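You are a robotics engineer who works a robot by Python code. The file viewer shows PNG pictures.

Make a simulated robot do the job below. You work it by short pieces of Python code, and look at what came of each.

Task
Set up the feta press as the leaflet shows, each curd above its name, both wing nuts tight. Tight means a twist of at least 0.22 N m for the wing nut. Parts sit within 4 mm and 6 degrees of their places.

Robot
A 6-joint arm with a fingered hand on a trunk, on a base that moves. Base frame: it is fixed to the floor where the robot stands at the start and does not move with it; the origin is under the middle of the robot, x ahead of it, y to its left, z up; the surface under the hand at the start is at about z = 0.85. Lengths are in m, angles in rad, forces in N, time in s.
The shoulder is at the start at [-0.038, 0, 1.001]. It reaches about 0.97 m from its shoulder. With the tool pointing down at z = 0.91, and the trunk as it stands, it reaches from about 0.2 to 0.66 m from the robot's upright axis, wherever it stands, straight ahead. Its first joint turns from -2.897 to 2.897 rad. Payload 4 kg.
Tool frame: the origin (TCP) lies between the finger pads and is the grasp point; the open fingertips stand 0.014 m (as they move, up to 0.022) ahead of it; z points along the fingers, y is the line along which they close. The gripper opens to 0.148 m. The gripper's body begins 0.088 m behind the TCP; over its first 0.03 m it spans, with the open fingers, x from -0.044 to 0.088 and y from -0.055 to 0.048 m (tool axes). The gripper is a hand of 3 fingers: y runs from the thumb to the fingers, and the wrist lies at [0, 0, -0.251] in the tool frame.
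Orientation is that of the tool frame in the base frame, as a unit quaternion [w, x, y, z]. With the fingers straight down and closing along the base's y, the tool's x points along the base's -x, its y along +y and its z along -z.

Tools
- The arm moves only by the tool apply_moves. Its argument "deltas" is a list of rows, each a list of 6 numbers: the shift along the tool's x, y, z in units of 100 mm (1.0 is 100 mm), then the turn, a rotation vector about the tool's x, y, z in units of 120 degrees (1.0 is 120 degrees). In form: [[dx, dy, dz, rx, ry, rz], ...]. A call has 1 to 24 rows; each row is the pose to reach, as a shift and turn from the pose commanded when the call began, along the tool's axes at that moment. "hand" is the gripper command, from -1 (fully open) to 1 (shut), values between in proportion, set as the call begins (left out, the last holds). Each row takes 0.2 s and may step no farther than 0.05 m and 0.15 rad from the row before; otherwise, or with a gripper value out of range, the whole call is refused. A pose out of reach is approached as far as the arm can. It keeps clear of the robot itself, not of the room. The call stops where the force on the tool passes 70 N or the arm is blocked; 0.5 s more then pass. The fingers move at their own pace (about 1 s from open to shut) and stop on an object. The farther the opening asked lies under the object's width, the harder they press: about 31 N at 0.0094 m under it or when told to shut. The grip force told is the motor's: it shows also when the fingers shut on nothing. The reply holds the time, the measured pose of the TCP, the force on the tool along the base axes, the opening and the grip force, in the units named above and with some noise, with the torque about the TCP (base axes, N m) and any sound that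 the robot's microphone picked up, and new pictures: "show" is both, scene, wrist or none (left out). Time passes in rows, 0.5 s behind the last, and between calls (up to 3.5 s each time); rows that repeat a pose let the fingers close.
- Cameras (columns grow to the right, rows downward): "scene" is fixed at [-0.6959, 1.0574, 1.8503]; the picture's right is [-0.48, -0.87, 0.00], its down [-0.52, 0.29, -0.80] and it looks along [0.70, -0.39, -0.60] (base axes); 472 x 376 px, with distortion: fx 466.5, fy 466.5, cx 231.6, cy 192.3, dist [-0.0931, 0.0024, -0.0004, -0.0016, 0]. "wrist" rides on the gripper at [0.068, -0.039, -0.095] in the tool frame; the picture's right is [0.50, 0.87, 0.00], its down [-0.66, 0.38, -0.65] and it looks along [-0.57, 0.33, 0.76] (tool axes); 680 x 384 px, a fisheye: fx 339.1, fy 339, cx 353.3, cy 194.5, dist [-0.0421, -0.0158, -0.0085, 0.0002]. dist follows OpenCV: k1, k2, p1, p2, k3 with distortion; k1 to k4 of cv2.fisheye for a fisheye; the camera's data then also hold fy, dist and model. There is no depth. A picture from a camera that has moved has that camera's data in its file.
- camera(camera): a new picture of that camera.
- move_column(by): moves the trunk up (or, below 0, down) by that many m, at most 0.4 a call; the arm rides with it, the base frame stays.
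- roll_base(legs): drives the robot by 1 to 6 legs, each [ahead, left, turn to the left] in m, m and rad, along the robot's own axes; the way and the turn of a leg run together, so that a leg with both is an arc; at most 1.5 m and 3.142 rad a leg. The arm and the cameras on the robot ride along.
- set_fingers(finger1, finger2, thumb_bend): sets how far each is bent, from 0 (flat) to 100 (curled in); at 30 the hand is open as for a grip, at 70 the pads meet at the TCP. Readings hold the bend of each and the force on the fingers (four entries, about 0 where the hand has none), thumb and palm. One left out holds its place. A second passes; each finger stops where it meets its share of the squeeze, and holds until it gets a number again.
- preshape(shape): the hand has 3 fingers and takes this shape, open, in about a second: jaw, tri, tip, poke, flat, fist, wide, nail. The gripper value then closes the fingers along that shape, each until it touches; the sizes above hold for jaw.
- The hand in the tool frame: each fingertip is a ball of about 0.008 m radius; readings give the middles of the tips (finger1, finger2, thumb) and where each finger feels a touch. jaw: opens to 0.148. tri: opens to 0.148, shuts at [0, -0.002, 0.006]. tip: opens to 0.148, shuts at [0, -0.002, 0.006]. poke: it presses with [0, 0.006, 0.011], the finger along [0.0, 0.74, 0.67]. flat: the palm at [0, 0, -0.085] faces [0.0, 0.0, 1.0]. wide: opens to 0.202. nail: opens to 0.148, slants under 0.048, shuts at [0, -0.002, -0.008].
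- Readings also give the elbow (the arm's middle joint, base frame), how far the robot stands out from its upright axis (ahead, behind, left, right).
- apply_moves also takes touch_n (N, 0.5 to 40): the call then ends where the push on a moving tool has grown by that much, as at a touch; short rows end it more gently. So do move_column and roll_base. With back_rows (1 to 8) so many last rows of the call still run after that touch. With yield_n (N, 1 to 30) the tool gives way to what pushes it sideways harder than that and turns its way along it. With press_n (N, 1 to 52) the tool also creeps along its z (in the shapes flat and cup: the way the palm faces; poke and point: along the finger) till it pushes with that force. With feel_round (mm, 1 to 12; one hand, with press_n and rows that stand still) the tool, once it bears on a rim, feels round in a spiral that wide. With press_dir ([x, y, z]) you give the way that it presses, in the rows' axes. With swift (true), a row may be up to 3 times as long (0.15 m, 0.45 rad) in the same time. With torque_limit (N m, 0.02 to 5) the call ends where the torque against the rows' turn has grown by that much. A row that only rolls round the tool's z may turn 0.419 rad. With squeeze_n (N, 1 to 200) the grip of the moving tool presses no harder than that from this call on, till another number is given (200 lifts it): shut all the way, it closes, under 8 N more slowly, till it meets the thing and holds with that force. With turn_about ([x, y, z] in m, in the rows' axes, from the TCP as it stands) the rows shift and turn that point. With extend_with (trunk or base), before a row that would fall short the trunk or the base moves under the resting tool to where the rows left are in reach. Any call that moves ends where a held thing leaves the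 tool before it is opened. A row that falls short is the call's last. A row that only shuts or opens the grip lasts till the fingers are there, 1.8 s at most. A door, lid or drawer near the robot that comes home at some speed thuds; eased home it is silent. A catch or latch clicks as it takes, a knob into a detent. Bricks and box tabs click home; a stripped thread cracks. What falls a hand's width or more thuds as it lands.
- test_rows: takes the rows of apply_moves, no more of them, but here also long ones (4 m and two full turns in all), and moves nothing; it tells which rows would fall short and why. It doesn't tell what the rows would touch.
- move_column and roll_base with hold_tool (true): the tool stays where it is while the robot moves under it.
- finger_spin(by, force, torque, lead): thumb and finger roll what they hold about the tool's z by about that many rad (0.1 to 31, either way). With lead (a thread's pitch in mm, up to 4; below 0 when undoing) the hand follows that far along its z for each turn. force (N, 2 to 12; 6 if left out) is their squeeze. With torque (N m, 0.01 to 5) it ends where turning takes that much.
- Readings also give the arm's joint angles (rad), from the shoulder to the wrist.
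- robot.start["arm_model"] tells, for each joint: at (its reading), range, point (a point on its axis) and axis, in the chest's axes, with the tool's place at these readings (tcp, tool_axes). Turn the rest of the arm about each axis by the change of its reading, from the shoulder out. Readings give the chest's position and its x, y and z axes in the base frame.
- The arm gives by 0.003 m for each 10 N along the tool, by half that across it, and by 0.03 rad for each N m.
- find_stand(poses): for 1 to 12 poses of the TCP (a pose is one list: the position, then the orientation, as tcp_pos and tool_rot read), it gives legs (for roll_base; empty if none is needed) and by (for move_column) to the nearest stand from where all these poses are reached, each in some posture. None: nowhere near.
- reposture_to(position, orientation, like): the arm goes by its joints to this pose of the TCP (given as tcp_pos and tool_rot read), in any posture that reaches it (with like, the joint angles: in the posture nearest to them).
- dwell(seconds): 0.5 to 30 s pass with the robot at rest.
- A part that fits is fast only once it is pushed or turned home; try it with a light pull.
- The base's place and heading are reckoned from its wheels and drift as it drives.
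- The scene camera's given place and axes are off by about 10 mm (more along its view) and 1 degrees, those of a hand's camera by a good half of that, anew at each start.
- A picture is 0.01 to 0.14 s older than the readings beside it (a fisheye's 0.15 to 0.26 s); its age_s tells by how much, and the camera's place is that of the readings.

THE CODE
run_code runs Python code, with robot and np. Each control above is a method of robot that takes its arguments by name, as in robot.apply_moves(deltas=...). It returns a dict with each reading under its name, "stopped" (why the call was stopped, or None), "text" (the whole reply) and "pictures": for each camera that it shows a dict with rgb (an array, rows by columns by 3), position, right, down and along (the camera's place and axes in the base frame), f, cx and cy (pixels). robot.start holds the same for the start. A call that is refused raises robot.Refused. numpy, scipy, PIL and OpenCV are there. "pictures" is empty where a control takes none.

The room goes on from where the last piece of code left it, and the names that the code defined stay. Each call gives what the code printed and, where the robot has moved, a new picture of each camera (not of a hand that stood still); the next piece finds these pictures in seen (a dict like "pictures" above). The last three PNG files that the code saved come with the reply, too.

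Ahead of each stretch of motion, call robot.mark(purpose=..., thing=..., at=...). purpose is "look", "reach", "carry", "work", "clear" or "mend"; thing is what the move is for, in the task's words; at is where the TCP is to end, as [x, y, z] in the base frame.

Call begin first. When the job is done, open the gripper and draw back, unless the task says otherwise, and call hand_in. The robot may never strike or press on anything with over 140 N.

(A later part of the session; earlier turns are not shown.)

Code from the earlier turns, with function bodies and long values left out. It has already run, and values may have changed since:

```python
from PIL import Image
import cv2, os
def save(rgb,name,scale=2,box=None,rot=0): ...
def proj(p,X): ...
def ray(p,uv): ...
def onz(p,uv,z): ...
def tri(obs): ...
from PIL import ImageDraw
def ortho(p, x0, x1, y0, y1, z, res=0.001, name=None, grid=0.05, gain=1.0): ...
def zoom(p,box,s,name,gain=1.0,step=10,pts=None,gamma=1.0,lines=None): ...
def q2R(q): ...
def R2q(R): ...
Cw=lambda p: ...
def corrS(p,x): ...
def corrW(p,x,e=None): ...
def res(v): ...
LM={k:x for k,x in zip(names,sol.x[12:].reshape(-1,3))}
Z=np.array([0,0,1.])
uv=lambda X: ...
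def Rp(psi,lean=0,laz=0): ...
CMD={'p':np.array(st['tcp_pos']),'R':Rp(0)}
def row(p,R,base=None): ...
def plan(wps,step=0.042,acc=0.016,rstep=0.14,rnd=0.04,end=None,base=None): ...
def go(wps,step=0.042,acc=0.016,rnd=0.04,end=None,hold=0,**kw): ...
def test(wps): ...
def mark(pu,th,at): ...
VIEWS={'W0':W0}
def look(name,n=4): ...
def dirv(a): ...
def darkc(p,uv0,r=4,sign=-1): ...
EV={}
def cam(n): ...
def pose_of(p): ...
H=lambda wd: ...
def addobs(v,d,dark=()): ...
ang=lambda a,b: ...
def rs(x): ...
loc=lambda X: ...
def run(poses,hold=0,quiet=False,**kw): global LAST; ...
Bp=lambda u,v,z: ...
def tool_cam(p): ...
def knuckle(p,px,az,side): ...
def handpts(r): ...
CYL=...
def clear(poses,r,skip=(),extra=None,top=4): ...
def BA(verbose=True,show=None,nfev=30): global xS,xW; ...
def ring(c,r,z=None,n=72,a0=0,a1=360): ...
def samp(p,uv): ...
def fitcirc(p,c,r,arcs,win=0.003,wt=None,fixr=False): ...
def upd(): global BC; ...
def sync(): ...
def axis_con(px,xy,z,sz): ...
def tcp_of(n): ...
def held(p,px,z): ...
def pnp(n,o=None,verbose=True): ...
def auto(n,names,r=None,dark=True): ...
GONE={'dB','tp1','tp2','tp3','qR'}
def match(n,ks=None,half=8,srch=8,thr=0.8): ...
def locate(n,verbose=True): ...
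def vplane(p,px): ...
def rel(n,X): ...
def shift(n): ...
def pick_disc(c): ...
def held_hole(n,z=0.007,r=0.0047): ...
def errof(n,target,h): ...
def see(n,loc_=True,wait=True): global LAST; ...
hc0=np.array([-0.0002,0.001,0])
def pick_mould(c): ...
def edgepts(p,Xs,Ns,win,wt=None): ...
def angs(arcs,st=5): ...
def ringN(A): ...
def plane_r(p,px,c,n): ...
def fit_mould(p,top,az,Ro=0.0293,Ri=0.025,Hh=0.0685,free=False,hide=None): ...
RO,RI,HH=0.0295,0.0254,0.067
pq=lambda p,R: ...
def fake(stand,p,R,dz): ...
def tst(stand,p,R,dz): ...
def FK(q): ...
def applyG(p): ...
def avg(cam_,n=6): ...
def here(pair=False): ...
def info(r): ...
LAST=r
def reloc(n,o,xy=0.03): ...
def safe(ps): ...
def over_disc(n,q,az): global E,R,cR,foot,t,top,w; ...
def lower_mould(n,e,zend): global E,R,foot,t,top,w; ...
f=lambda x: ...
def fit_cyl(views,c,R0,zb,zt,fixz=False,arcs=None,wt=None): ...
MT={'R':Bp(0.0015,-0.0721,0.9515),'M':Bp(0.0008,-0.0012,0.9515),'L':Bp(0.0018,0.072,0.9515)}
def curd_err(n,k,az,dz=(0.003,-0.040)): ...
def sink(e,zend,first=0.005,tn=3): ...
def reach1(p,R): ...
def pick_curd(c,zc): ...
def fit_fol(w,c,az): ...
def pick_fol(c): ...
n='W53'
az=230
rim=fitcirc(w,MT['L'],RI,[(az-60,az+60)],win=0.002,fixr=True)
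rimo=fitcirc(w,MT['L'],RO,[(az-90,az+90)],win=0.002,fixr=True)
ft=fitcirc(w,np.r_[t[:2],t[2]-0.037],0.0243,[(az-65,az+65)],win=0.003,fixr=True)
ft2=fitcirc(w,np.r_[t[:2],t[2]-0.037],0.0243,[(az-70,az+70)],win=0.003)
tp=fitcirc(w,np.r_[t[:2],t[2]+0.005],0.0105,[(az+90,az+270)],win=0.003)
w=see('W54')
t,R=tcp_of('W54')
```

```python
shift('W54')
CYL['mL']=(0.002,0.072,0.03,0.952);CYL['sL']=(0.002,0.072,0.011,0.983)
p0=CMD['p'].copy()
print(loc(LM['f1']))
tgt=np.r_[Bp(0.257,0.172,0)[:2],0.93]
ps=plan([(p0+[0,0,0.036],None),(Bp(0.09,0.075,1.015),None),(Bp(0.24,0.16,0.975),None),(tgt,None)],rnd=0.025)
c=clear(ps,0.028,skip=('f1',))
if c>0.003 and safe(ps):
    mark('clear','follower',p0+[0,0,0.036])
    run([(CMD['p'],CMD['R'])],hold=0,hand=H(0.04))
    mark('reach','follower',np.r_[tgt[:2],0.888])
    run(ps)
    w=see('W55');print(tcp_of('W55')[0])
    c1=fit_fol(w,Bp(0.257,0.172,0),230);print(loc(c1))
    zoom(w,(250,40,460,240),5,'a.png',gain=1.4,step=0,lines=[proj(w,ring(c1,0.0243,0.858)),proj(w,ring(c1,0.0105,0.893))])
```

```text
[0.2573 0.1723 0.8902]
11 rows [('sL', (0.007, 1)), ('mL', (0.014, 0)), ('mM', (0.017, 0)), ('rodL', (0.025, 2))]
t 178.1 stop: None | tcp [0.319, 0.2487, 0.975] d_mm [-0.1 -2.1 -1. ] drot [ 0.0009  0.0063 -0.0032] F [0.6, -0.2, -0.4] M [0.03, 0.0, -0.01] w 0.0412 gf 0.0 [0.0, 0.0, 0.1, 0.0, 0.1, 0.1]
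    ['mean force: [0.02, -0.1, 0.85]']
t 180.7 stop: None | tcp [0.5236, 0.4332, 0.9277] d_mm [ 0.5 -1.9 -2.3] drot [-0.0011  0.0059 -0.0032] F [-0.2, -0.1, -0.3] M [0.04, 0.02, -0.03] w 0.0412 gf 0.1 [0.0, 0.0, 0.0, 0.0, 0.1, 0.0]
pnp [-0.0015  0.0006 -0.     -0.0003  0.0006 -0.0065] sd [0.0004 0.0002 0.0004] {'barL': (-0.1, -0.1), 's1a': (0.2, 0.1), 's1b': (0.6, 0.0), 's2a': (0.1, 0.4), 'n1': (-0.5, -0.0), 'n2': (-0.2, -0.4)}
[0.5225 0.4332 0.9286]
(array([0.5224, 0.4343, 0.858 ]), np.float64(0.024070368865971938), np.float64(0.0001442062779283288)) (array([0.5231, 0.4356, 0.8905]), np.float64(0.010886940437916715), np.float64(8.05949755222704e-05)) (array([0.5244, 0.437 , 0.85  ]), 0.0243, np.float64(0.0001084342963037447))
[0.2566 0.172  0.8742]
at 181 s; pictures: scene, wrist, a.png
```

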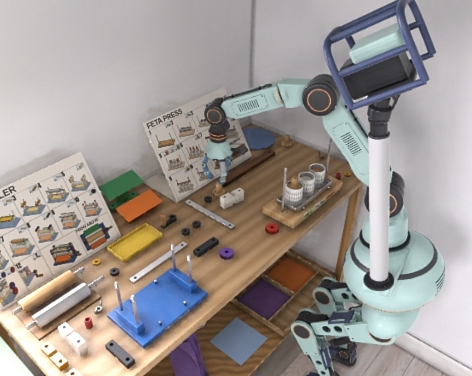

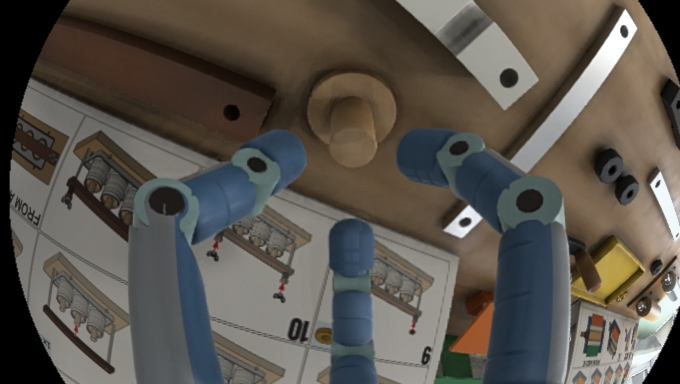

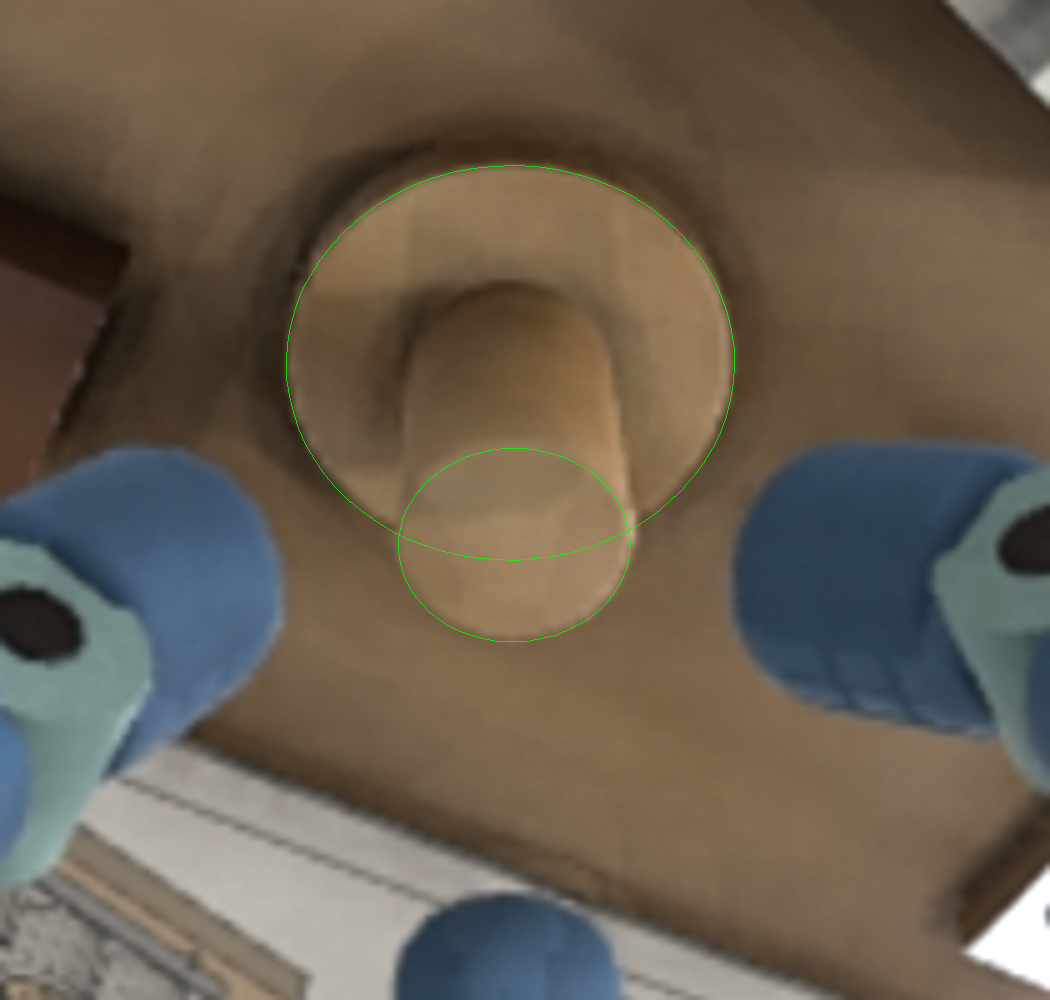

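```python
shift('W55')
r=pick_fol(c1)
CYL.pop('f1');GONE.add('f1')
if 0.014<r['width']<0.023:
    p0=CMD['p'].copy();tgt=np.r_[MT['M'][:2]-(CMD['R']@hc0)[:2],1.0]
    ps=plan([(p0+[0,0,0.07],None),(Bp(0.10,0.03,1.012),None),(tgt+[0,0,0.008],None),(tgt,None)],rnd=0.04,end=0.012)
    c=clear(ps[2:],0.016,extra=np.array([np.r_[dirv(a)*0.02+Z*0.033,0.004] for a in range(0,360,30)]))
    if safe(ps):
        mark('carry','follower',np.r_[tgt[:2],0.976])
        run(ps)
        see('W56')
def fol_err(n,k,az,dz=-0.0355):
    w=cam(n);t,R=tcp_of(n)
    rim=fitcirc(w,MT[k],RI,[(az-60,az+60)],win=0.002,fixr=True)[0]
    rimo=fitcirc(w,MT[k],RO,[(az-90,az+90)],win=0.002,fixr=True)[0]
    ft=fitcirc(w,np.r_[t[:2],t[2]+dz],0.0243,[(az-65,az+65)],win=0.003,fixr=True)[0]
    tp=fitcirc(w,np.r_[t[:2],t[2]+0.007],0.0105,[(az+90,az+270)],win=0.003)
    print('rim',loc(rim),loc(rimo),loc(MT[k]),'foot',ft-t,'top',tp[0]-t,tp[1])
    zoom(w,(260,40,440,260),5,'a.png',gain=1.4,step=0,lines=[proj(w,ring(rim,RI)),proj(w,ring(rimo,RO)),proj(w,ring(ft,0.0243)),proj(w,ring(tp[0],tp[1]))])
    e=(rim+rimo)/2-ft;print(e);return e
e=fol_err('W56','M',230)
```

```text
t 182.4 stop: None | tcp [0.5248, 0.4345, 0.8875] d_mm [ 1.9  0.5 -0.5] drot [ 0.0009  0.0063 -0.0032] F [-0.3, 0.4, 0.2] M [0.0, 0.0, 0.01] w 0.0412 gf 0.1 [0.0, 0.0, 0.0, 0.1, 0.0, 0.1]
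t 184.4 stop: None | tcp [0.5249, 0.4346, 0.8878] d_mm [ 2.   0.6 -0.2] drot [ 0.0009  0.0063 -0.0032] F [0.1, -0.6, 1.0] M [0.02, 0.0, 0.02] w 0.0199 gf 5.6 [4.9, 4.4, 0.0, 0.1, 4.7, 0.0]
    ['mean force: [0.05, 0.0, 0.13]', 'touch: [[0.0097, 0.0045, 0.007], [-0.0096, 0.0051, 0.0052], [0.0012, -0.0103, 0.0047]]']
[[0.0147, 0.0083, 0.0057], [-0.0138, 0.0086, 0.0052], [0.0005, -0.0169, 0.005]]
10 rows [('mM', (0.011, 9)), ('bar', (0.02, 0)), ('mR', (0.021, 9)), ('mL', (0.024, 9))]
t 187.3 stop: None | tcp [0.3433, 0.1843, 1.0001] d_mm [1.  1.  0.1] drot [ 0.0013  0.0043 -0.0032] F [-0.2, 0.3, -0.9] M [-0.01, 0.01, -0.03] w 0.0199 gf 7.8 [7.0, 6.2, 0.0, 0.0, 6.7, 0.0]
    ['touch: [[0.0085, 0.006, 0.0073], [-0.009, 0.0053, 0.0054], [-0.0003, -0.0104, 0.0046]]']
pnp [-0.0004 -0.0001  0.0001  0.0006  0.0027 -0.0016] sd [0.0005 0.0004 0.0004] {'barL': (-0.4, 0.1), 'wbR': (-0.1, -0.1), 'bBR': (0.3, 0.6), 'gR': (0.0, 0.2), 'gP': (0.1, 0.1), 'bk2': (1.2, -0.7), 's1b': (-0.4, 0.1), 'barR': (0.1, -0.2), 'bFL': (-0.0, -0.1), 'pFL': (0.3, 0.1)}
rim [ 0.0004 -0.0012  0.9515] [ 0.002  -0.0013  0.9515] [ 0.0008 -0.0012  0.9515] foot [ 0.0005  0.0002 -0.0355] top [-0.      0.0002  0.007 ] 0.010122923322079109
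[-0.0006 -0.0022 -0.0139]
at 188 s; pictures: scene, wrist, a.png
```

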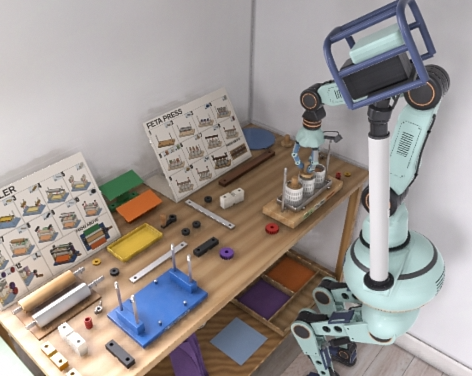

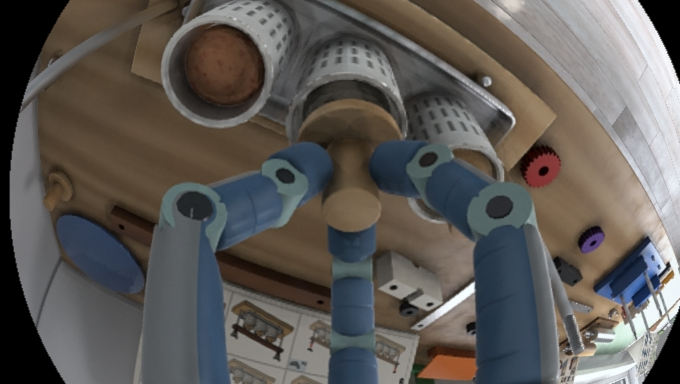

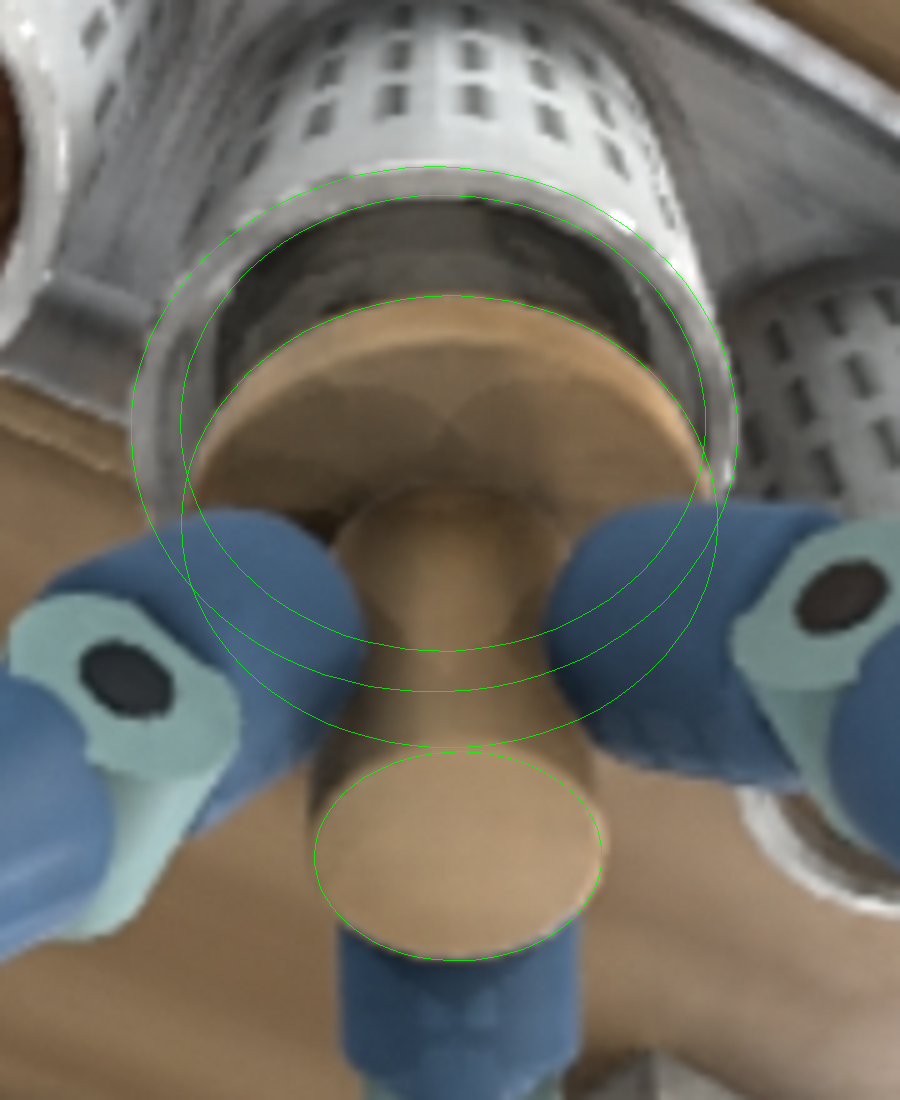

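```python
shift('W56')
r=sink([-0.0005,-0.0021],0.968,first=0.005,tn=3)
print(CMD['p'])
```

```text
t 189.7 stop: stopped in row 7: the force on the tool changed by as much as was asked; the commanded pose now lies on the row's line, as far along as the tool got | tcp [0.3416, 0.1812, 0.9752] d_mm [-0.5 -3.1 -0.6] drot [ 0.0009  0.0063 -0.0032] F [0.9, -0.2, -0.1] M [-0.05, 0.02, 0.01] w 0.0203 gf 7.9 [7.3, 7.0, 0.1, 0.1, 7.3, 0.1]
    ['touch: [[0.0093, 0.0058, 0.0059], [-0.0086, 0.005, 0.0049], [0.0001, -0.0103, 0.0052]]']
[0.3421 0.1843 0.9758]
at 190 s; pictures: scene, wrist
```

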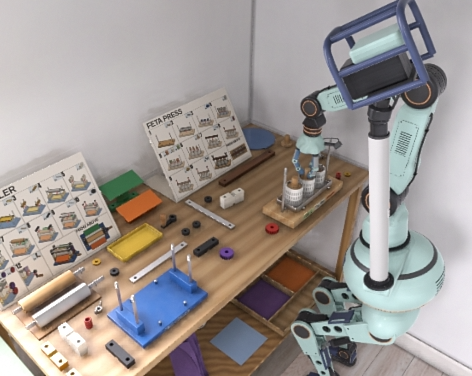

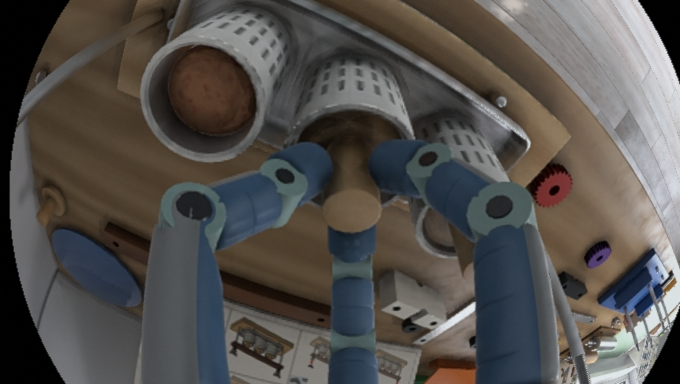

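```python
for k in ['dA','dB','dC','qL','qM','qR','cW','cO','cG','f2','f3','nutR','barR']: print(k,loc(LM[k]).round(3))
CYL['sM']=(0.001,-0.001,0.011,0.983)
p0=CMD['p'].copy()
tgt=np.r_[Bp(0.281,-0.284,0)[:2],0.93]
ps=plan([(p0+[0,0,0.036],None),(Bp(0.09,-0.03,1.015),Rp(5)),(Bp(0.265,-0.265,0.975),Rp(-40)),(tgt,None)],rnd=0.025)
c=clear(ps,0.028,skip=('f3',));print(safe(ps))
print(robot.test_rows(deltas=[row(p,R) for p,R in ps])['text'])
print(LAST['text'])
```

```text
dA [ 0.042 -0.2    0.857]
dB [ 0.148 -0.191  0.857]
dC [ 0.175 -0.281  0.857]
qL [0.001 0.071 0.888]
qM [ 0.    -0.001  0.888]
qR [ 0.001 -0.073  0.888]
cW [ 0.4   -0.281  0.895]
cO [ 0.388 -0.214  0.895]
cG [ 0.464 -0.235  0.895]
f2 [-0.046  0.395  0.89 ]
f3 [ 0.281 -0.284  0.89 ]
nutR [ 0.109 -0.291  0.859]
barR [ 0.281 -0.163  0.863]
14 rows [('sM', (0.008, 1)), ('mM', (0.014, 0)), ('wall', (0.014, 13)), ('mR', (0.018, 0))]
True
every row is in reach
fingertips at the last pose, as now bent (base frame): [[0.699, 0.029, 0.924], [0.72, 0.011, 0.925], [0.693, 0.001, 0.925]]
t: 189.7
tcp_pos: [0.3436, 0.1847, 0.9752]
tool_rot: [-0.003, -0.169, 0.986, 0.001]
wrist_force: [0.9, -0.2, -0.1]
moment: [-0.05, 0.02, 0.01]
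width: 0.0203
finger_force: 7.9
shape: jaw
bend: [66.0, 66.0, 64.0]
finger forces: [7.3, 7.0, 0.1, 0.1, 7.3, 0.1]
fingertips: [[0.0145, 0.0084, 0.0058], [-0.0138, 0.0086, 0.0052], [0.0005, -0.0169, 0.005]]
touch: [[0.0093, 0.0058, 0.0059], [-0.0086, 0.005, 0.0049], [0.0001, -0.0103, 0.0052]]
joint angles: [0.084, -0.393, 0.0, 2.321, 0.021, 1.021, -1.511]
elbow: [0.0569, 0.0606, 1.3746]
joints allow a turn about the tool's z of: [4.538, -1.396]
trunk travel left (down, up): [-0.15, 0.167]
robot x, y, heading: [0.123, 0.0847, 0.491]
stands out: [0.298, 0.316, 0.329, 0.26]
chest position: [0.0652, 0.0571, 1.0063]
chest axes: [[0.8646, 0.4626, -0.196], [-0.4717, 0.8817, 0.0], [0.1729, 0.0925, 0.9806]]
stopped in row 7: the force on the tool changed by as much as was asked; the commanded pose now lies on the row's line, as far along as the tool got
at 190 s; pictures: scene, wrist
```

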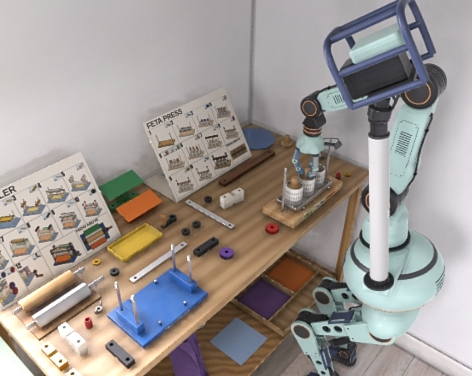

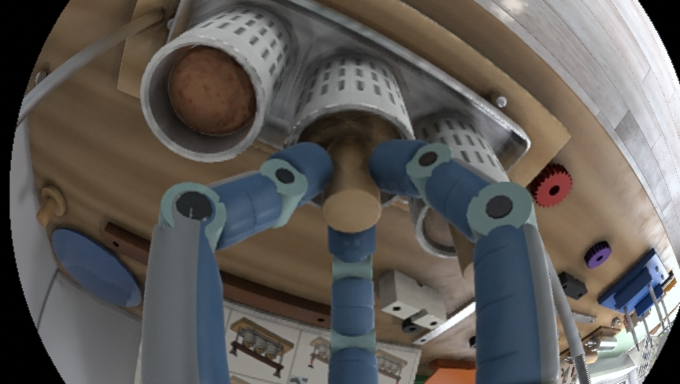

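```python
mark('clear','follower',p0+[0,0,0.036])
run([(CMD['p'],CMD['R'])],hold=0,hand=H(0.04))
mark('reach','follower',np.r_[tgt[:2],0.888])
run(ps)
w=see('W57');print(tcp_of('W57')[0])
c3=fit_fol(w,Bp(0.281,-0.284,0),170);print(loc(c3))
zoom(w,(250,40,460,240),5,'a.png',gain=1.4,step=0,lines=[proj(w,ring(c3,0.0243,0.858)),proj(w,ring(c3,0.0105,0.893))])
```

```text
t 190.8 stop: None | tcp [0.3416, 0.1813, 0.9751] d_mm [-0.5 -3.  -0.7] drot [ 0.0009  0.0063 -0.0032] F [-0.4, 1.5, 0.2] M [0.03, 0.0, 0.0] w 0.0414 gf 0.0 [0.0, 0.0, 0.1, 0.0, 0.0, 0.0]
    ['mean force: [-0.1, 0.02, 0.43]']
t 194.1 stop: None | tcp [0.7034, 0.0117, 0.9294] d_mm [ 0.9 -3.5 -0.6] drot [-0.0019  0.0007  0.0041] F [0.1, -1.1, 0.6] M [-0.01, -0.02, -0.02] w 0.0412 gf 0.0 [0.0, 0.0, 0.1, 0.1, 0.0, 0.0]
few landmarks ['barR']
pnp [-0.0016  0.0005  0.      0.0002  0.0004  0.0014] sd [0.0006 0.0007 0.0009] {'barR': (0.1, -0.1)}
[0.7001 0.0133 0.9307]
(array([0.7019, 0.0142, 0.858 ]), np.float64(0.02413479113508479), np.float64(0.0001070310356150201)) (array([0.7029, 0.0142, 0.8905]), np.float64(0.011168953734869525), np.float64(0.00026384323861142027)) (array([0.7022, 0.0145, 0.85  ]), 0.0243, np.float64(0.00012369288298400352))
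[ 0.2806 -0.2849  0.8742]
at 195 s; pictures: scene, wrist, a.png
```

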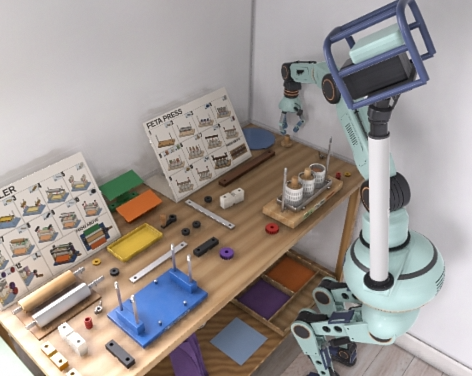

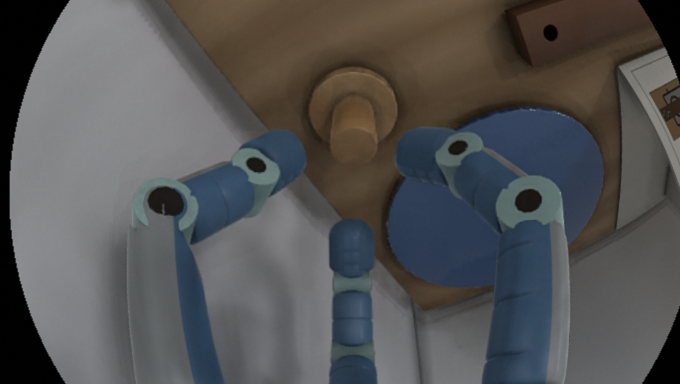

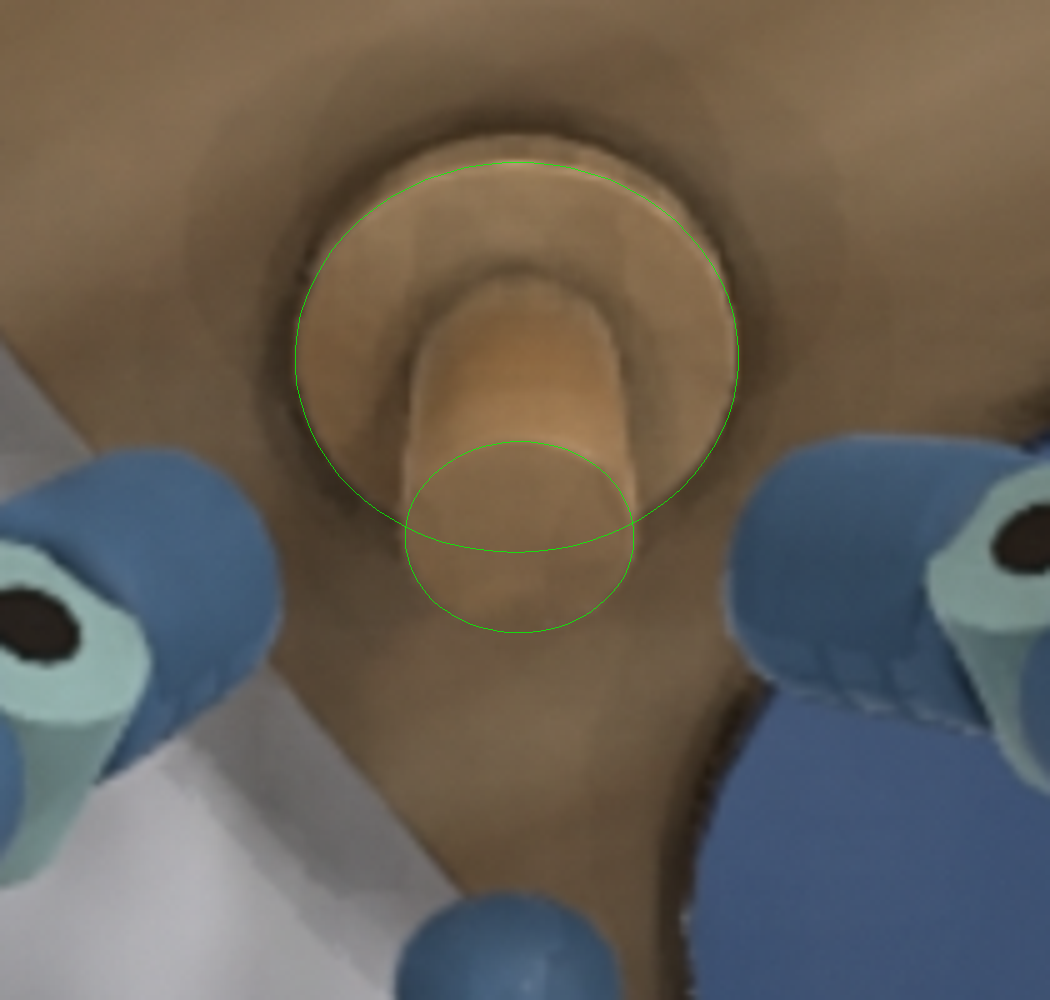

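```python
shift('W57')
r=pick_fol(c3)
CYL.pop('f3');GONE.add('f3')
if 0.014<r['width']<0.023:
    p0=CMD['p'].copy();tgt=np.r_[MT['R'][:2]-(CMD['R']@hc0)[:2],1.0]
    ps=plan([(p0+[0,0,0.07],None),(Bp(0.10,-0.075,1.012),None),(tgt+[0,0,0.008],None),(tgt,None)],rnd=0.04,end=0.012)
    c=clear(ps,0.016,extra=np.array([np.r_[dirv(a)*0.02+Z*0.033,0.004] for a in range(0,360,30)]),top=6)
    if c>0.005 and safe(ps):
        mark('carry','follower',np.r_[tgt[:2],0.976])
        run(ps)
        see('W58')
        e=fol_err('W58','R',170)
```

```text
t 195.8 stop: None | tcp [0.7039, 0.0124, 0.8874] d_mm [ 2.3 -1.2 -0.6] drot [-0.0026 -0.0012  0.0041] F [0.3, 0.3, 0.5] M [-0.01, -0.02, 0.0] w 0.0412 gf 0.2 [0.0, 0.1, 0.0, 0.0, 0.0, 0.1]
t 197.8 stop: None | tcp [0.704, 0.0122, 0.8874] d_mm [ 2.4 -1.4 -0.6] drot [-0.0026 -0.0012  0.0041] F [-0.4, 1.3, 0.6] M [0.0, 0.04, 0.0] w 0.0204 gf 5.5 [4.7, 4.4, 0.0, 0.0, 4.1, 0.0]
    ['mean force: [0.03, 0.03, 0.16]', 'touch: [[0.0082, 0.0045, 0.0055], [-0.0111, 0.0055, 0.0055], [-0.0006, -0.01, 0.0043]]']
[[0.0129, 0.0075, 0.0049], [-0.0163, 0.0085, 0.0048], [0.0002, -0.0164, 0.0047]]
14 rows [('mR', (0.011, 13)), ('wall', (0.013, 1)), ('mM', (0.022, 13)), ('rodR', (0.026, 11)), ('sM', (0.032, 13)), ('tray', (0.065, 13))]
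t 201.1 stop: None | tcp [0.3687, 0.1148, 0.9997] d_mm [ 2.3 -2.6 -0.3] drot [ 0.0038 -0.0014 -0.0041] F [0.7, 0.6, -0.2] M [-0.01, 0.01, -0.03] w 0.0209 gf 5.6 [4.4, 4.9, 0.0, 0.0, 4.7, 0.0]
    ['touch: [[0.0082, 0.0045, 0.0053], [-0.011, 0.0051, 0.005], [-0.0009, -0.0105, 0.0047]]']
pnp [ 0.0006  0.0015 -0.0004  0.0008  0.     -0.0009] sd [0.0003 0.0004 0.0005] {'washR': (0.2, 0.1), 'slvR': (-0.8, 0.7), 'barL': (-0.2, -0.1), 'wbR': (-0.0, 0.3), 'bFR': (0.7, -0.4), 'barR': (0.1, -0.1), 'pFR': (-0.1, -0.4)}
rim [ 0.0018 -0.0719  0.9515] [ 0.0034 -0.0723  0.9515] [ 0.0015 -0.0721  0.9515] foot [ 0.0021 -0.0012 -0.0355] top [ 0.0016 -0.0011  0.007 ] 0.010496507454702873
[-0.0014  0.0016 -0.0119]
at 202 s; pictures: scene, wrist, a.png
```

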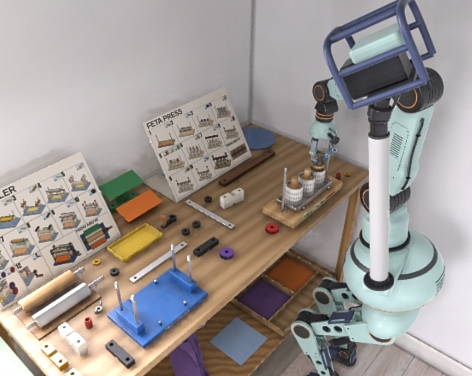

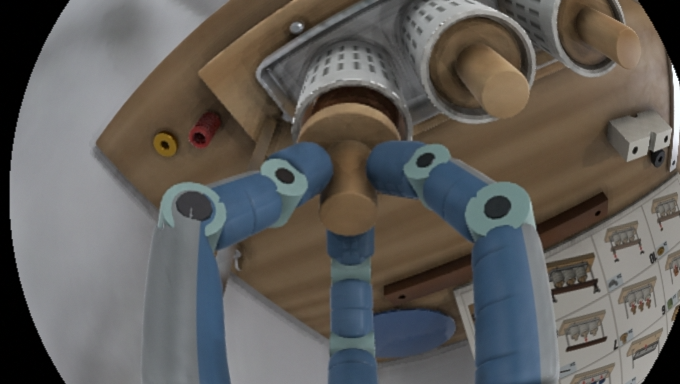

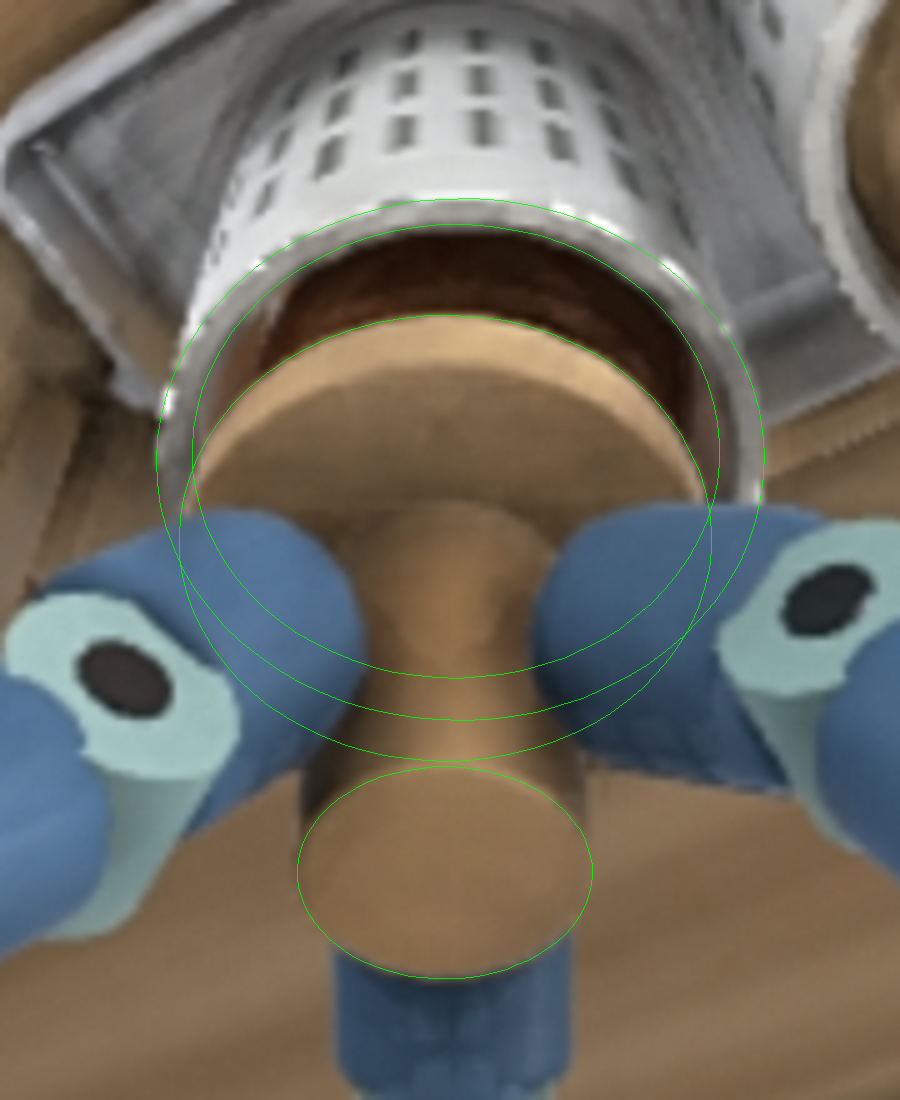

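```python
shift('W58')
r=sink([-0.0014,0.0015],0.968,first=0.005,tn=3)
print(CMD['p'])
```

```text
t 203.6 stop: stopped in row 7: the force on the tool changed by as much as was asked; the commanded pose now lies on the row's line, as far along as the tool got | tcp [0.3678, 0.1183, 0.9731] d_mm [ 1.7 -1.2 -0.7] drot [ 0.0026  0.0012 -0.0041] F [0.2, -0.1, -1.0] M [0.0, 0.01, -0.02] w 0.0216 gf 6.3 [4.9, 5.7, 0.1, 0.0, 5.0, 0.0]
    ['touch: [[0.0079, 0.0048, 0.0047], [-0.0112, 0.0065, 0.0051], [0.0, -0.0108, 0.0049]]']
[0.3661 0.1195 0.9738]
at 204 s; pictures: scene, wrist
```

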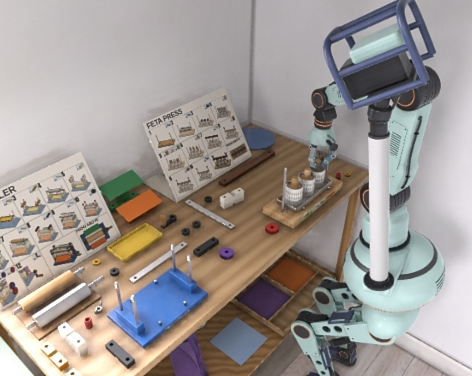

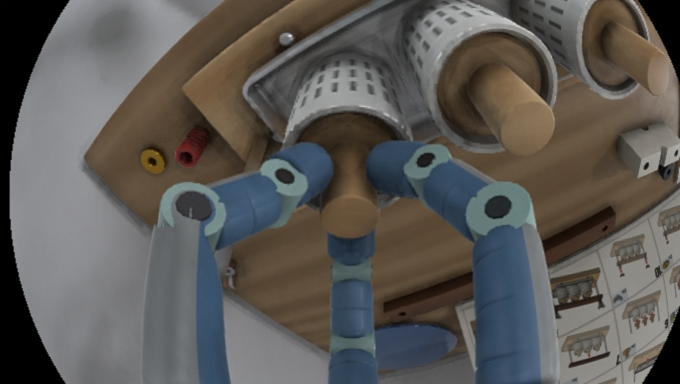

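```python
see('W59',wait=False)
print(list(VIEWS.keys()))
print(loc(LM['rodL']),loc(LM['rodR']))
for n in VIEWS:
    if n[0]!='W': continue
    try: w=cam(n)
    except Exception as e: continue
    s=''
    for k,v in (('L',0.1375),('R',-0.1375)):
        P_=np.array([Bp(0,v,z) for z in (0.885,0.97,1.053)])
        q=proj(w,P_);ok=(q[:,0]>20)&(q[:,0]<660)&(q[:,1]>0)&(q[:,1]<384)
        s+=f" {k} d={np.linalg.norm(P_[2]-w['position']):.2f} "+' '.join((f'({a:.0f},{b:.0f})' if o else '-') for (a,b),o in zip(q,ok))
    print(n,loc(w['position']).round(3),n in EV,s)
a=zoom(cam('W55'),(190,60,290,150),6,None,gain=2.2,step=10)
b=zoom(cam('W57'),(495,0,595,90),6,None,gain=2.2,step=10)
I=Image.new('RGB',(1200,540));I.paste(a,(0,0));I.paste(b,(600,0));I.save('a.png')
```

```text
pnp [-0.0015  0.0017  0.0002  0.0004 -0.0006 -0.004 ] sd [0.0003 0.0004 0.0004] {'washR': (0.1, 0.1), 'slvR': (-1.1, 0.6), 'barL': (-0.3, 0.0), 'wbR': (0.1, 0.0), 'bFR': (0.6, -0.4), 'barR': (0.1, 0.1), 'pFR': (0.1, -0.7)}
['W0', 'W1', 'S0', 'W2', 'W3', 'W4', 'W5', 'W6', 'W7', 'W8', 'W9', 'W10', 'W11', 'W12', 'W13', 'W14', 'W15', 'W16', 'W17', 'W18', 'W18b', 'W19', 'W20', 'W21', 'W22', 'W23', 'W23b', 'W24', 'W25', 'W26', 'W27', 'W28', 'W29', 'W30', 'W31', 'W32', 'W33', 'W34', 'W35', 'W36', 'W37', 'W38', 'W39', 'W40', 'W41', 'W42', 'W43', 'W44', 'W45', 'W46', 'W47', 'W48', 'W49', 'W50', 'W51', 'W52', 'W53', 'W54', 'W55', 'W56', 'W57', 'W58', 'W59']
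[0.0009 0.1389 1.0526] [-0.0013 -0.1322  1.0526]
W0 [-0.119  0.174  1.266] True  L d=0.25 (302,53) (290,78) (273,119) R d=0.40 (113,51) (78,76) (39,111)
W1 [ 0.05  -0.014  1.092] True  L d=0.16 - - - R d=0.14 - - (45,28)
W2 [ 0.051 -0.018  0.968] True  L d=0.18 - (636,132) (244,181) R d=0.16 - (159,129) -
W3 [ 0.054 -0.015  0.96 ] False  L d=0.19 - (610,142) (175,170) R d=0.16 - (208,150) -
W4 [-0.097 -0.002  1.014] True  L d=0.17 (588,174) (652,287) - R d=0.17 (122,178) (59,294) -
W5 [-0.101  0.001  0.996] True  L d=0.18 (600,194) - - R d=0.18 (111,209) (57,334) -
W6 [-0.102 -0.     0.996] False  L d=0.18 (596,199) (656,322) - R d=0.18 (109,208) (55,333) -
W7 [-0.102  0.001  0.991] False  L d=0.18 (600,206) (658,332) - R d=0.18 (105,213) (51,339) -
W8 [-0.103 -0.     0.991] False  L d=0.18 (599,209) (656,333) - R d=0.18 (106,216) (53,342) -
W9 [-0.08  -0.013  1.062] True  L d=0.17 (559,125) (623,209) - R d=0.15 (148,99) (76,182) -
W10 [ 0.079 -0.152  1.019] True  L d=0.30 - (474,81) (189,306) R d=0.09 - - -
W11 [ 0.078 -0.147  0.959] True  L d=0.31 (516,29) (292,241) - R d=0.12 - - -
W12 [ 0.077 -0.148  0.959] False  L d=0.31 (517,29) (292,240) - R d=0.12 - - -
W13 [-0.069 -0.033  1.054] True  L d=0.18 - - - R d=0.13 (261,154) (225,265) -
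W14 [-0.071 -0.031  1.006] True  L d=0.19 - - (586,210) R d=0.14 (243,211) (202,367) -
W15 [-0.071 -0.032  0.998] True  L d=0.19 - - (559,213) R d=0.14 (240,222) - -
W16 [-0.072 -0.031  0.992] True  L d=0.19 - - (544,217) R d=0.14 (238,231) - -
W17 [-0.071 -0.031  1.04 ] True  L d=0.18 (641,3) - - R d=0.13 (256,171) (218,294) -
W18 [ 0.105 -0.242  1.005] True  L d=0.40 - (421,136) (173,315) R d=0.16 - (359,173) -
W18b [ 0.105 -0.239  0.96 ] False  L d=0.40 (486,65) (302,234) - R d=0.17 - - -
W19 [-0.069  0.043  1.01 ] True  L d=0.12 (605,35) - (621,279) R d=0.20 (166,246) (127,361) -
W20 [-0.07   0.039  1.003] True  L d=0.13 (617,40) - (599,276) R d=0.20 (166,252) (128,371) -
W21 [-0.071  0.039  1.001] True  L d=0.13 (621,44) - (596,278) R d=0.20 (168,255) (130,375) -
W22 [-0.072  0.041  0.992] True  L d=0.13 (630,52) - (564,280) R d=0.20 (164,267) - -
W23 [-0.031 -0.24   1.012] True  L d=0.38 (643,267) - - R d=0.12 (506,143) (585,293) -
W23b [-0.027 -0.242  0.958] False  L d=0.39 - - - R d=0.14 (562,218) - -
W24 [-0.069  0.027  1.005] True  L d=0.14 (470,210) (515,364) - R d=0.19 (34,26) - (134,214)
W25 [-0.071  0.027  0.993] True  L d=0.14 (473,228) - - R d=0.19 (22,38) - (171,221)
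W26 [-0.017  0.222  1.049] True  L d=0.09 (184,12) (81,74) - R d=0.36 - - -
W27 [-0.081 -0.073  1.043] True  L d=0.23 (634,136) - - R d=0.10 (232,120) (173,235) -
W28 [-0.082 -0.073  1.031] True  L d=0.23 (641,145) - - R d=0.11 (226,132) (163,261) -
W29 [-0.162  0.214  1.064] True  L d=0.18 (248,204) (220,302) - R d=0.39 (43,203) - -
W30 [-0.173  0.323  1.064] True  L d=0.25 (54,115) - - R d=0.49 - - -
W31 [-0.109  0.314  1.047] True  L d=0.21 (108,165) (55,252) (26,359) R d=0.46 - - -
W32 [-0.07   0.044  1.046] True  L d=0.12 (565,16) - - R d=0.19 (183,210) (142,309) -
W33 [-0.07   0.04   1.041] True  L d=0.12 (574,18) - - R d=0.19 (184,212) (144,315) -
W34 [-0.072  0.038  1.031] True  L d=0.12 (587,25) - - R d=0.19 (182,223) (142,331) -
W35 [-0.077  0.49   1.053] True  L d=0.36 (37,195) - - R d=0.63 - - -
W36 [-0.078  0.089  1.047] True  L d=0.09 (467,92) (534,197) - R d=0.24 (89,177) (41,257) -
W37 [-0.081  0.087  1.035] True  L d=0.10 (477,105) (550,225) - R d=0.24 (84,189) (38,273) (22,364)
W38 [ 0.327 -0.159  1.034] True  L d=0.44 (353,76) (353,369) - R d=0.33 - (265,93) (528,351)
W39 [ 0.327 -0.157  0.99 ] False  L d=0.44 (353,208) - - R d=0.33 (205,7) (374,215) -
W40 [-0.067 -0.029  1.098] True  L d=0.18 - - - R d=0.14 (268,122) (238,200) (196,344)
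W41 [-0.072 -0.031  1.062] True  L d=0.18 - - - R d=0.13 (264,153) (231,258) -
W42 [-0.074 -0.033  1.079] False  L d=0.19 - - - R d=0.13 (272,138) (243,230) -
W43 [ 0.316 -0.236  1.018] False  L d=0.49 (324,269) - - R d=0.33 (340,140) - -
W44 [-0.081  0.049  1.086] True  L d=0.12 - (613,39) - R d=0.21 (205,150) (171,233) (141,349)
W45 [-0.083  0.047  1.053] True  L d=0.12 (563,3) (657,80) - R d=0.20 (196,178) (162,277) -
W46 [-0.085  0.044  1.072] False  L d=0.13 - (636,58) - R d=0.20 (206,160) (172,251) (144,372)
W47 [ 0.369 -0.179  1.001] False  L d=0.49 - - - R d=0.38 - - -
W48 [-0.093  0.018  1.068] True  L d=0.15 (435,83) (462,184) (488,342) R d=0.18 - - -
W49 [-0.093  0.018  1.041] True  L d=0.15 (441,109) (469,230) - R d=0.18 - - -
W50 [-0.092  0.017  1.058] False  L d=0.15 (439,92) (466,200) (491,364) R d=0.18 - - -
W51 [-0.115  0.354  1.023] True  L d=0.25 - - (29,217) R d=0.51 - (38,106) (101,151)
W52 [-0.119  0.352  0.982] False  L d=0.26 - - (95,244) R d=0.51 - (61,129) (145,171)
W53 [-0.071  0.032  1.095] True  L d=0.13 (429,124) (460,204) (504,351) R d=0.19 - (34,29) -
W54 [-0.069  0.029  1.07 ] True  L d=0.13 (442,143) (480,239) - R d=0.18 - - -
W55 [0.184 0.13  1.022] True  L d=0.19 - (446,44) - R d=0.33 - (361,208) -
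W56 [-0.069 -0.04   1.095] True  L d=0.20 (497,164) (537,241) (580,353) R d=0.13 (169,5) (92,43) -
W57 [ 0.207 -0.243  1.024] True  L d=0.43 (459,20) (348,202) - R d=0.23 - (355,219) -
W58 [-0.069 -0.03   1.092] True  L d=0.19 - - - R d=0.13 (270,127) (240,209) (199,359)
W59 [-0.069 -0.028  1.067] True  L d=0.18 - - - R d=0.13 (259,147) (225,247) -
at 204 s; pictures: a.png
```

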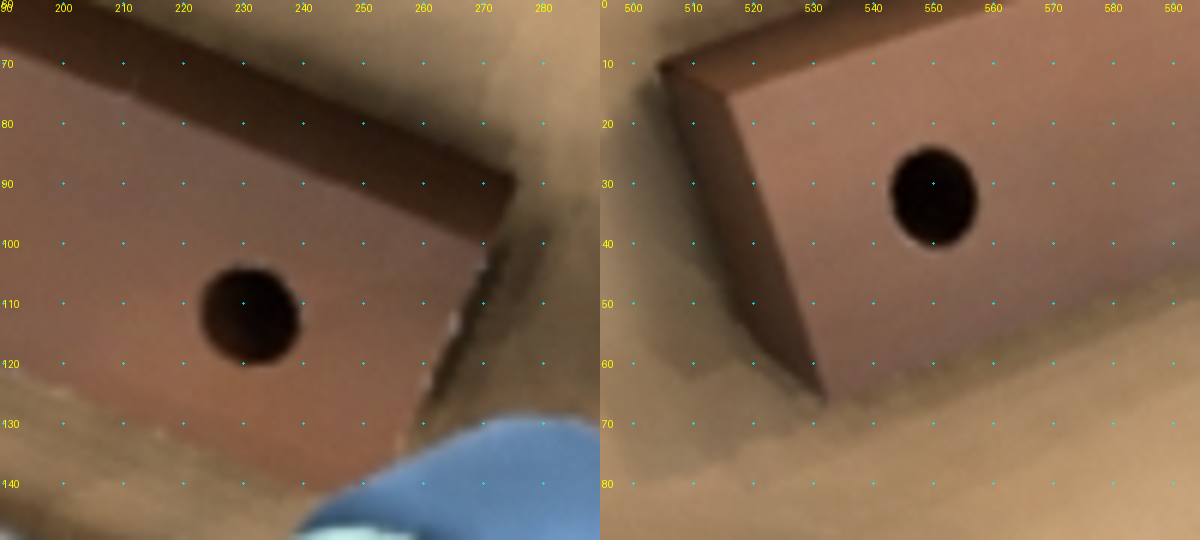

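```python
for n,k in (('W55','barL'),('W57','barR')):
    c,r,res=fitcirc(cam(n),LM[k],0.0045,[(0,360)],win=0.002,wt=[1,1,1]);print(k,loc(LM[k]),loc(c),r,res)
w=cam('W55');print('W55 top corners',loc(onz(w,[(270.5,100.5),(254,137),(190,67.5),(190,120.5),(241,141)],0.8635)),'bottom',loc(onz(w,[(275.5,88.5),(210,61)],0.8505)))
w=cam('W57');print('W57 top corners',loc(onz(w,[(515,15.5),(532.3,66.5),(560,0.5),(594,44)],0.8635)),'bottom',loc(onz(w,[(504,10),(520,55)],0.8505)))
def rodlines(w,u,v,z0=0.88,z1=1.053,r=0.004):
    c=Bp(u,v,0);d=c-w['position'];d[2]=0;d/=np.linalg.norm(d);nn=np.array([-d[1],d[0],0])
    zs=np.linspace(z0,z1,30)
    return [proj(w,[c+s*r*nn+Z*z for z in zs]) for s in (-1,1)]+[proj(w,ring(c,r,z1)),proj(w,ring(c,r,z0))]
ims=[]
for n,v in (('W0',.1375),('W0',-.1375),('W56',.1375),('W48',.1375),('W40',-.1375),('W44',-.1375),('W58',-.1375),('W23',-.1375)):
    w=cam(n);q=proj(w,Bp(0,v,1.045))[0]
    if n=='W23': q=proj(w,Bp(0,v,0.9))[0]
    q=np.clip(q,[35,35],[645,349])
    ims.append(zoom(w,(round(q[0])-35,round(q[1])-35,round(q[0])+35,round(q[1])+35),5,None,gain=1.4,step=0,lines=rodlines(w,0,v)))
I=Image.new('RGB',(1400,700))
for i,a in enumerate(ims): I.paste(a,(350*(i%4),350*(i//4)))
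I.save('a.png')
```

```text
barL [0.2821 0.1119 0.8633] [0.2825 0.1118 0.8633] 0.004933598628371415 0.00011866198959970898
barR [ 0.2814 -0.1635  0.8633] [ 0.2816 -0.1636  0.8633] 0.004957852586644326 8.002959418332333e-05
W55 top corners [[0.2663 0.1293 0.8635]
 [0.2914 0.1291 0.8635]
 [0.2663 0.0808 0.8635]
 [0.2978 0.0898 0.8635]
 [0.2974 0.123  0.8635]] bottom [[0.265  0.1289 0.8505]
 [0.2647 0.0875 0.8505]]
W57 top corners [[ 0.2655 -0.182   0.8635]
 [ 0.297  -0.1819  0.8635]
 [ 0.2654 -0.15    0.8635]
 [ 0.298  -0.1327  0.8635]] bottom [[ 0.2649 -0.1824  0.8505]
 [ 0.2942 -0.1826  0.8505]]
at 204 s; pictures: a.png
```

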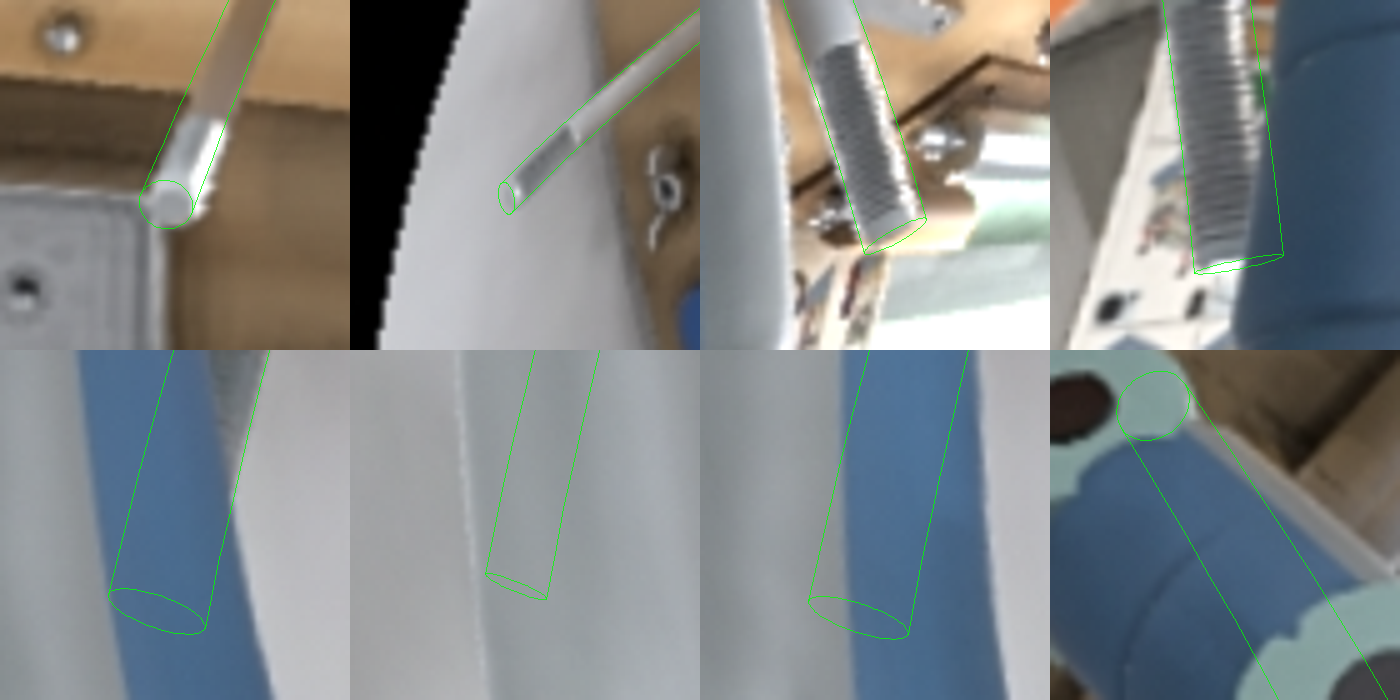

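```python
def strip(w,c,z0=0.88,z1=1.06,half=0.012,res=0.0002,zres=0.0004):
    d=c-w['position'];d[2]=0;d/=np.linalg.norm(d);nn=np.array([-d[1],d[0],0])
    ss=np.arange(-half,half+1e-9,res);zs=np.arange(z1,z0,-zres)
    X=np.r_[c[:2],0]+ss[None,:,None]*nn+zs[:,None,None]*Z
    q=proj(w,X.reshape(-1,3)).reshape(len(zs),len(ss),2).astype(np.float32)
    return cv2.remap(w['rgb'].astype(np.float32),q[...,0],q[...,1],cv2.INTER_CUBIC),ss,zs,nn
def strips(ns,u,v,name):
    I=Image.new('RGB',(125*len(ns),470));d=ImageDraw.Draw(I)
    for i,n in enumerate(ns):
        S,ss,zs,nn=strip(cam(n),Bp(u,v,0))
        I.paste(Image.fromarray(np.clip(S*1.4,0,255).astype(np.uint8)),(125*i,20));d.text((125*i,2),n+' %d'%np.degrees(np.arctan2(nn[1],nn[0])))
        for x in (40,80):
            for y in range(20,470,25): d.line([125*i+x,y,125*i+x,y+4],fill=(0,255,0))
    I.save(name)
strips(['W0','W2','W4','W9','W24','W26','W29','W31','W36','W48','W49','W53'],0,0.1375,'a.png')
strips(['W0','W1','W2','W4','W9','W13','W27','W28','W36','W41','W56','W58'],0,-0.1375,'b.png')
```

```text
at 204 s; pictures: a.png, b.png
```

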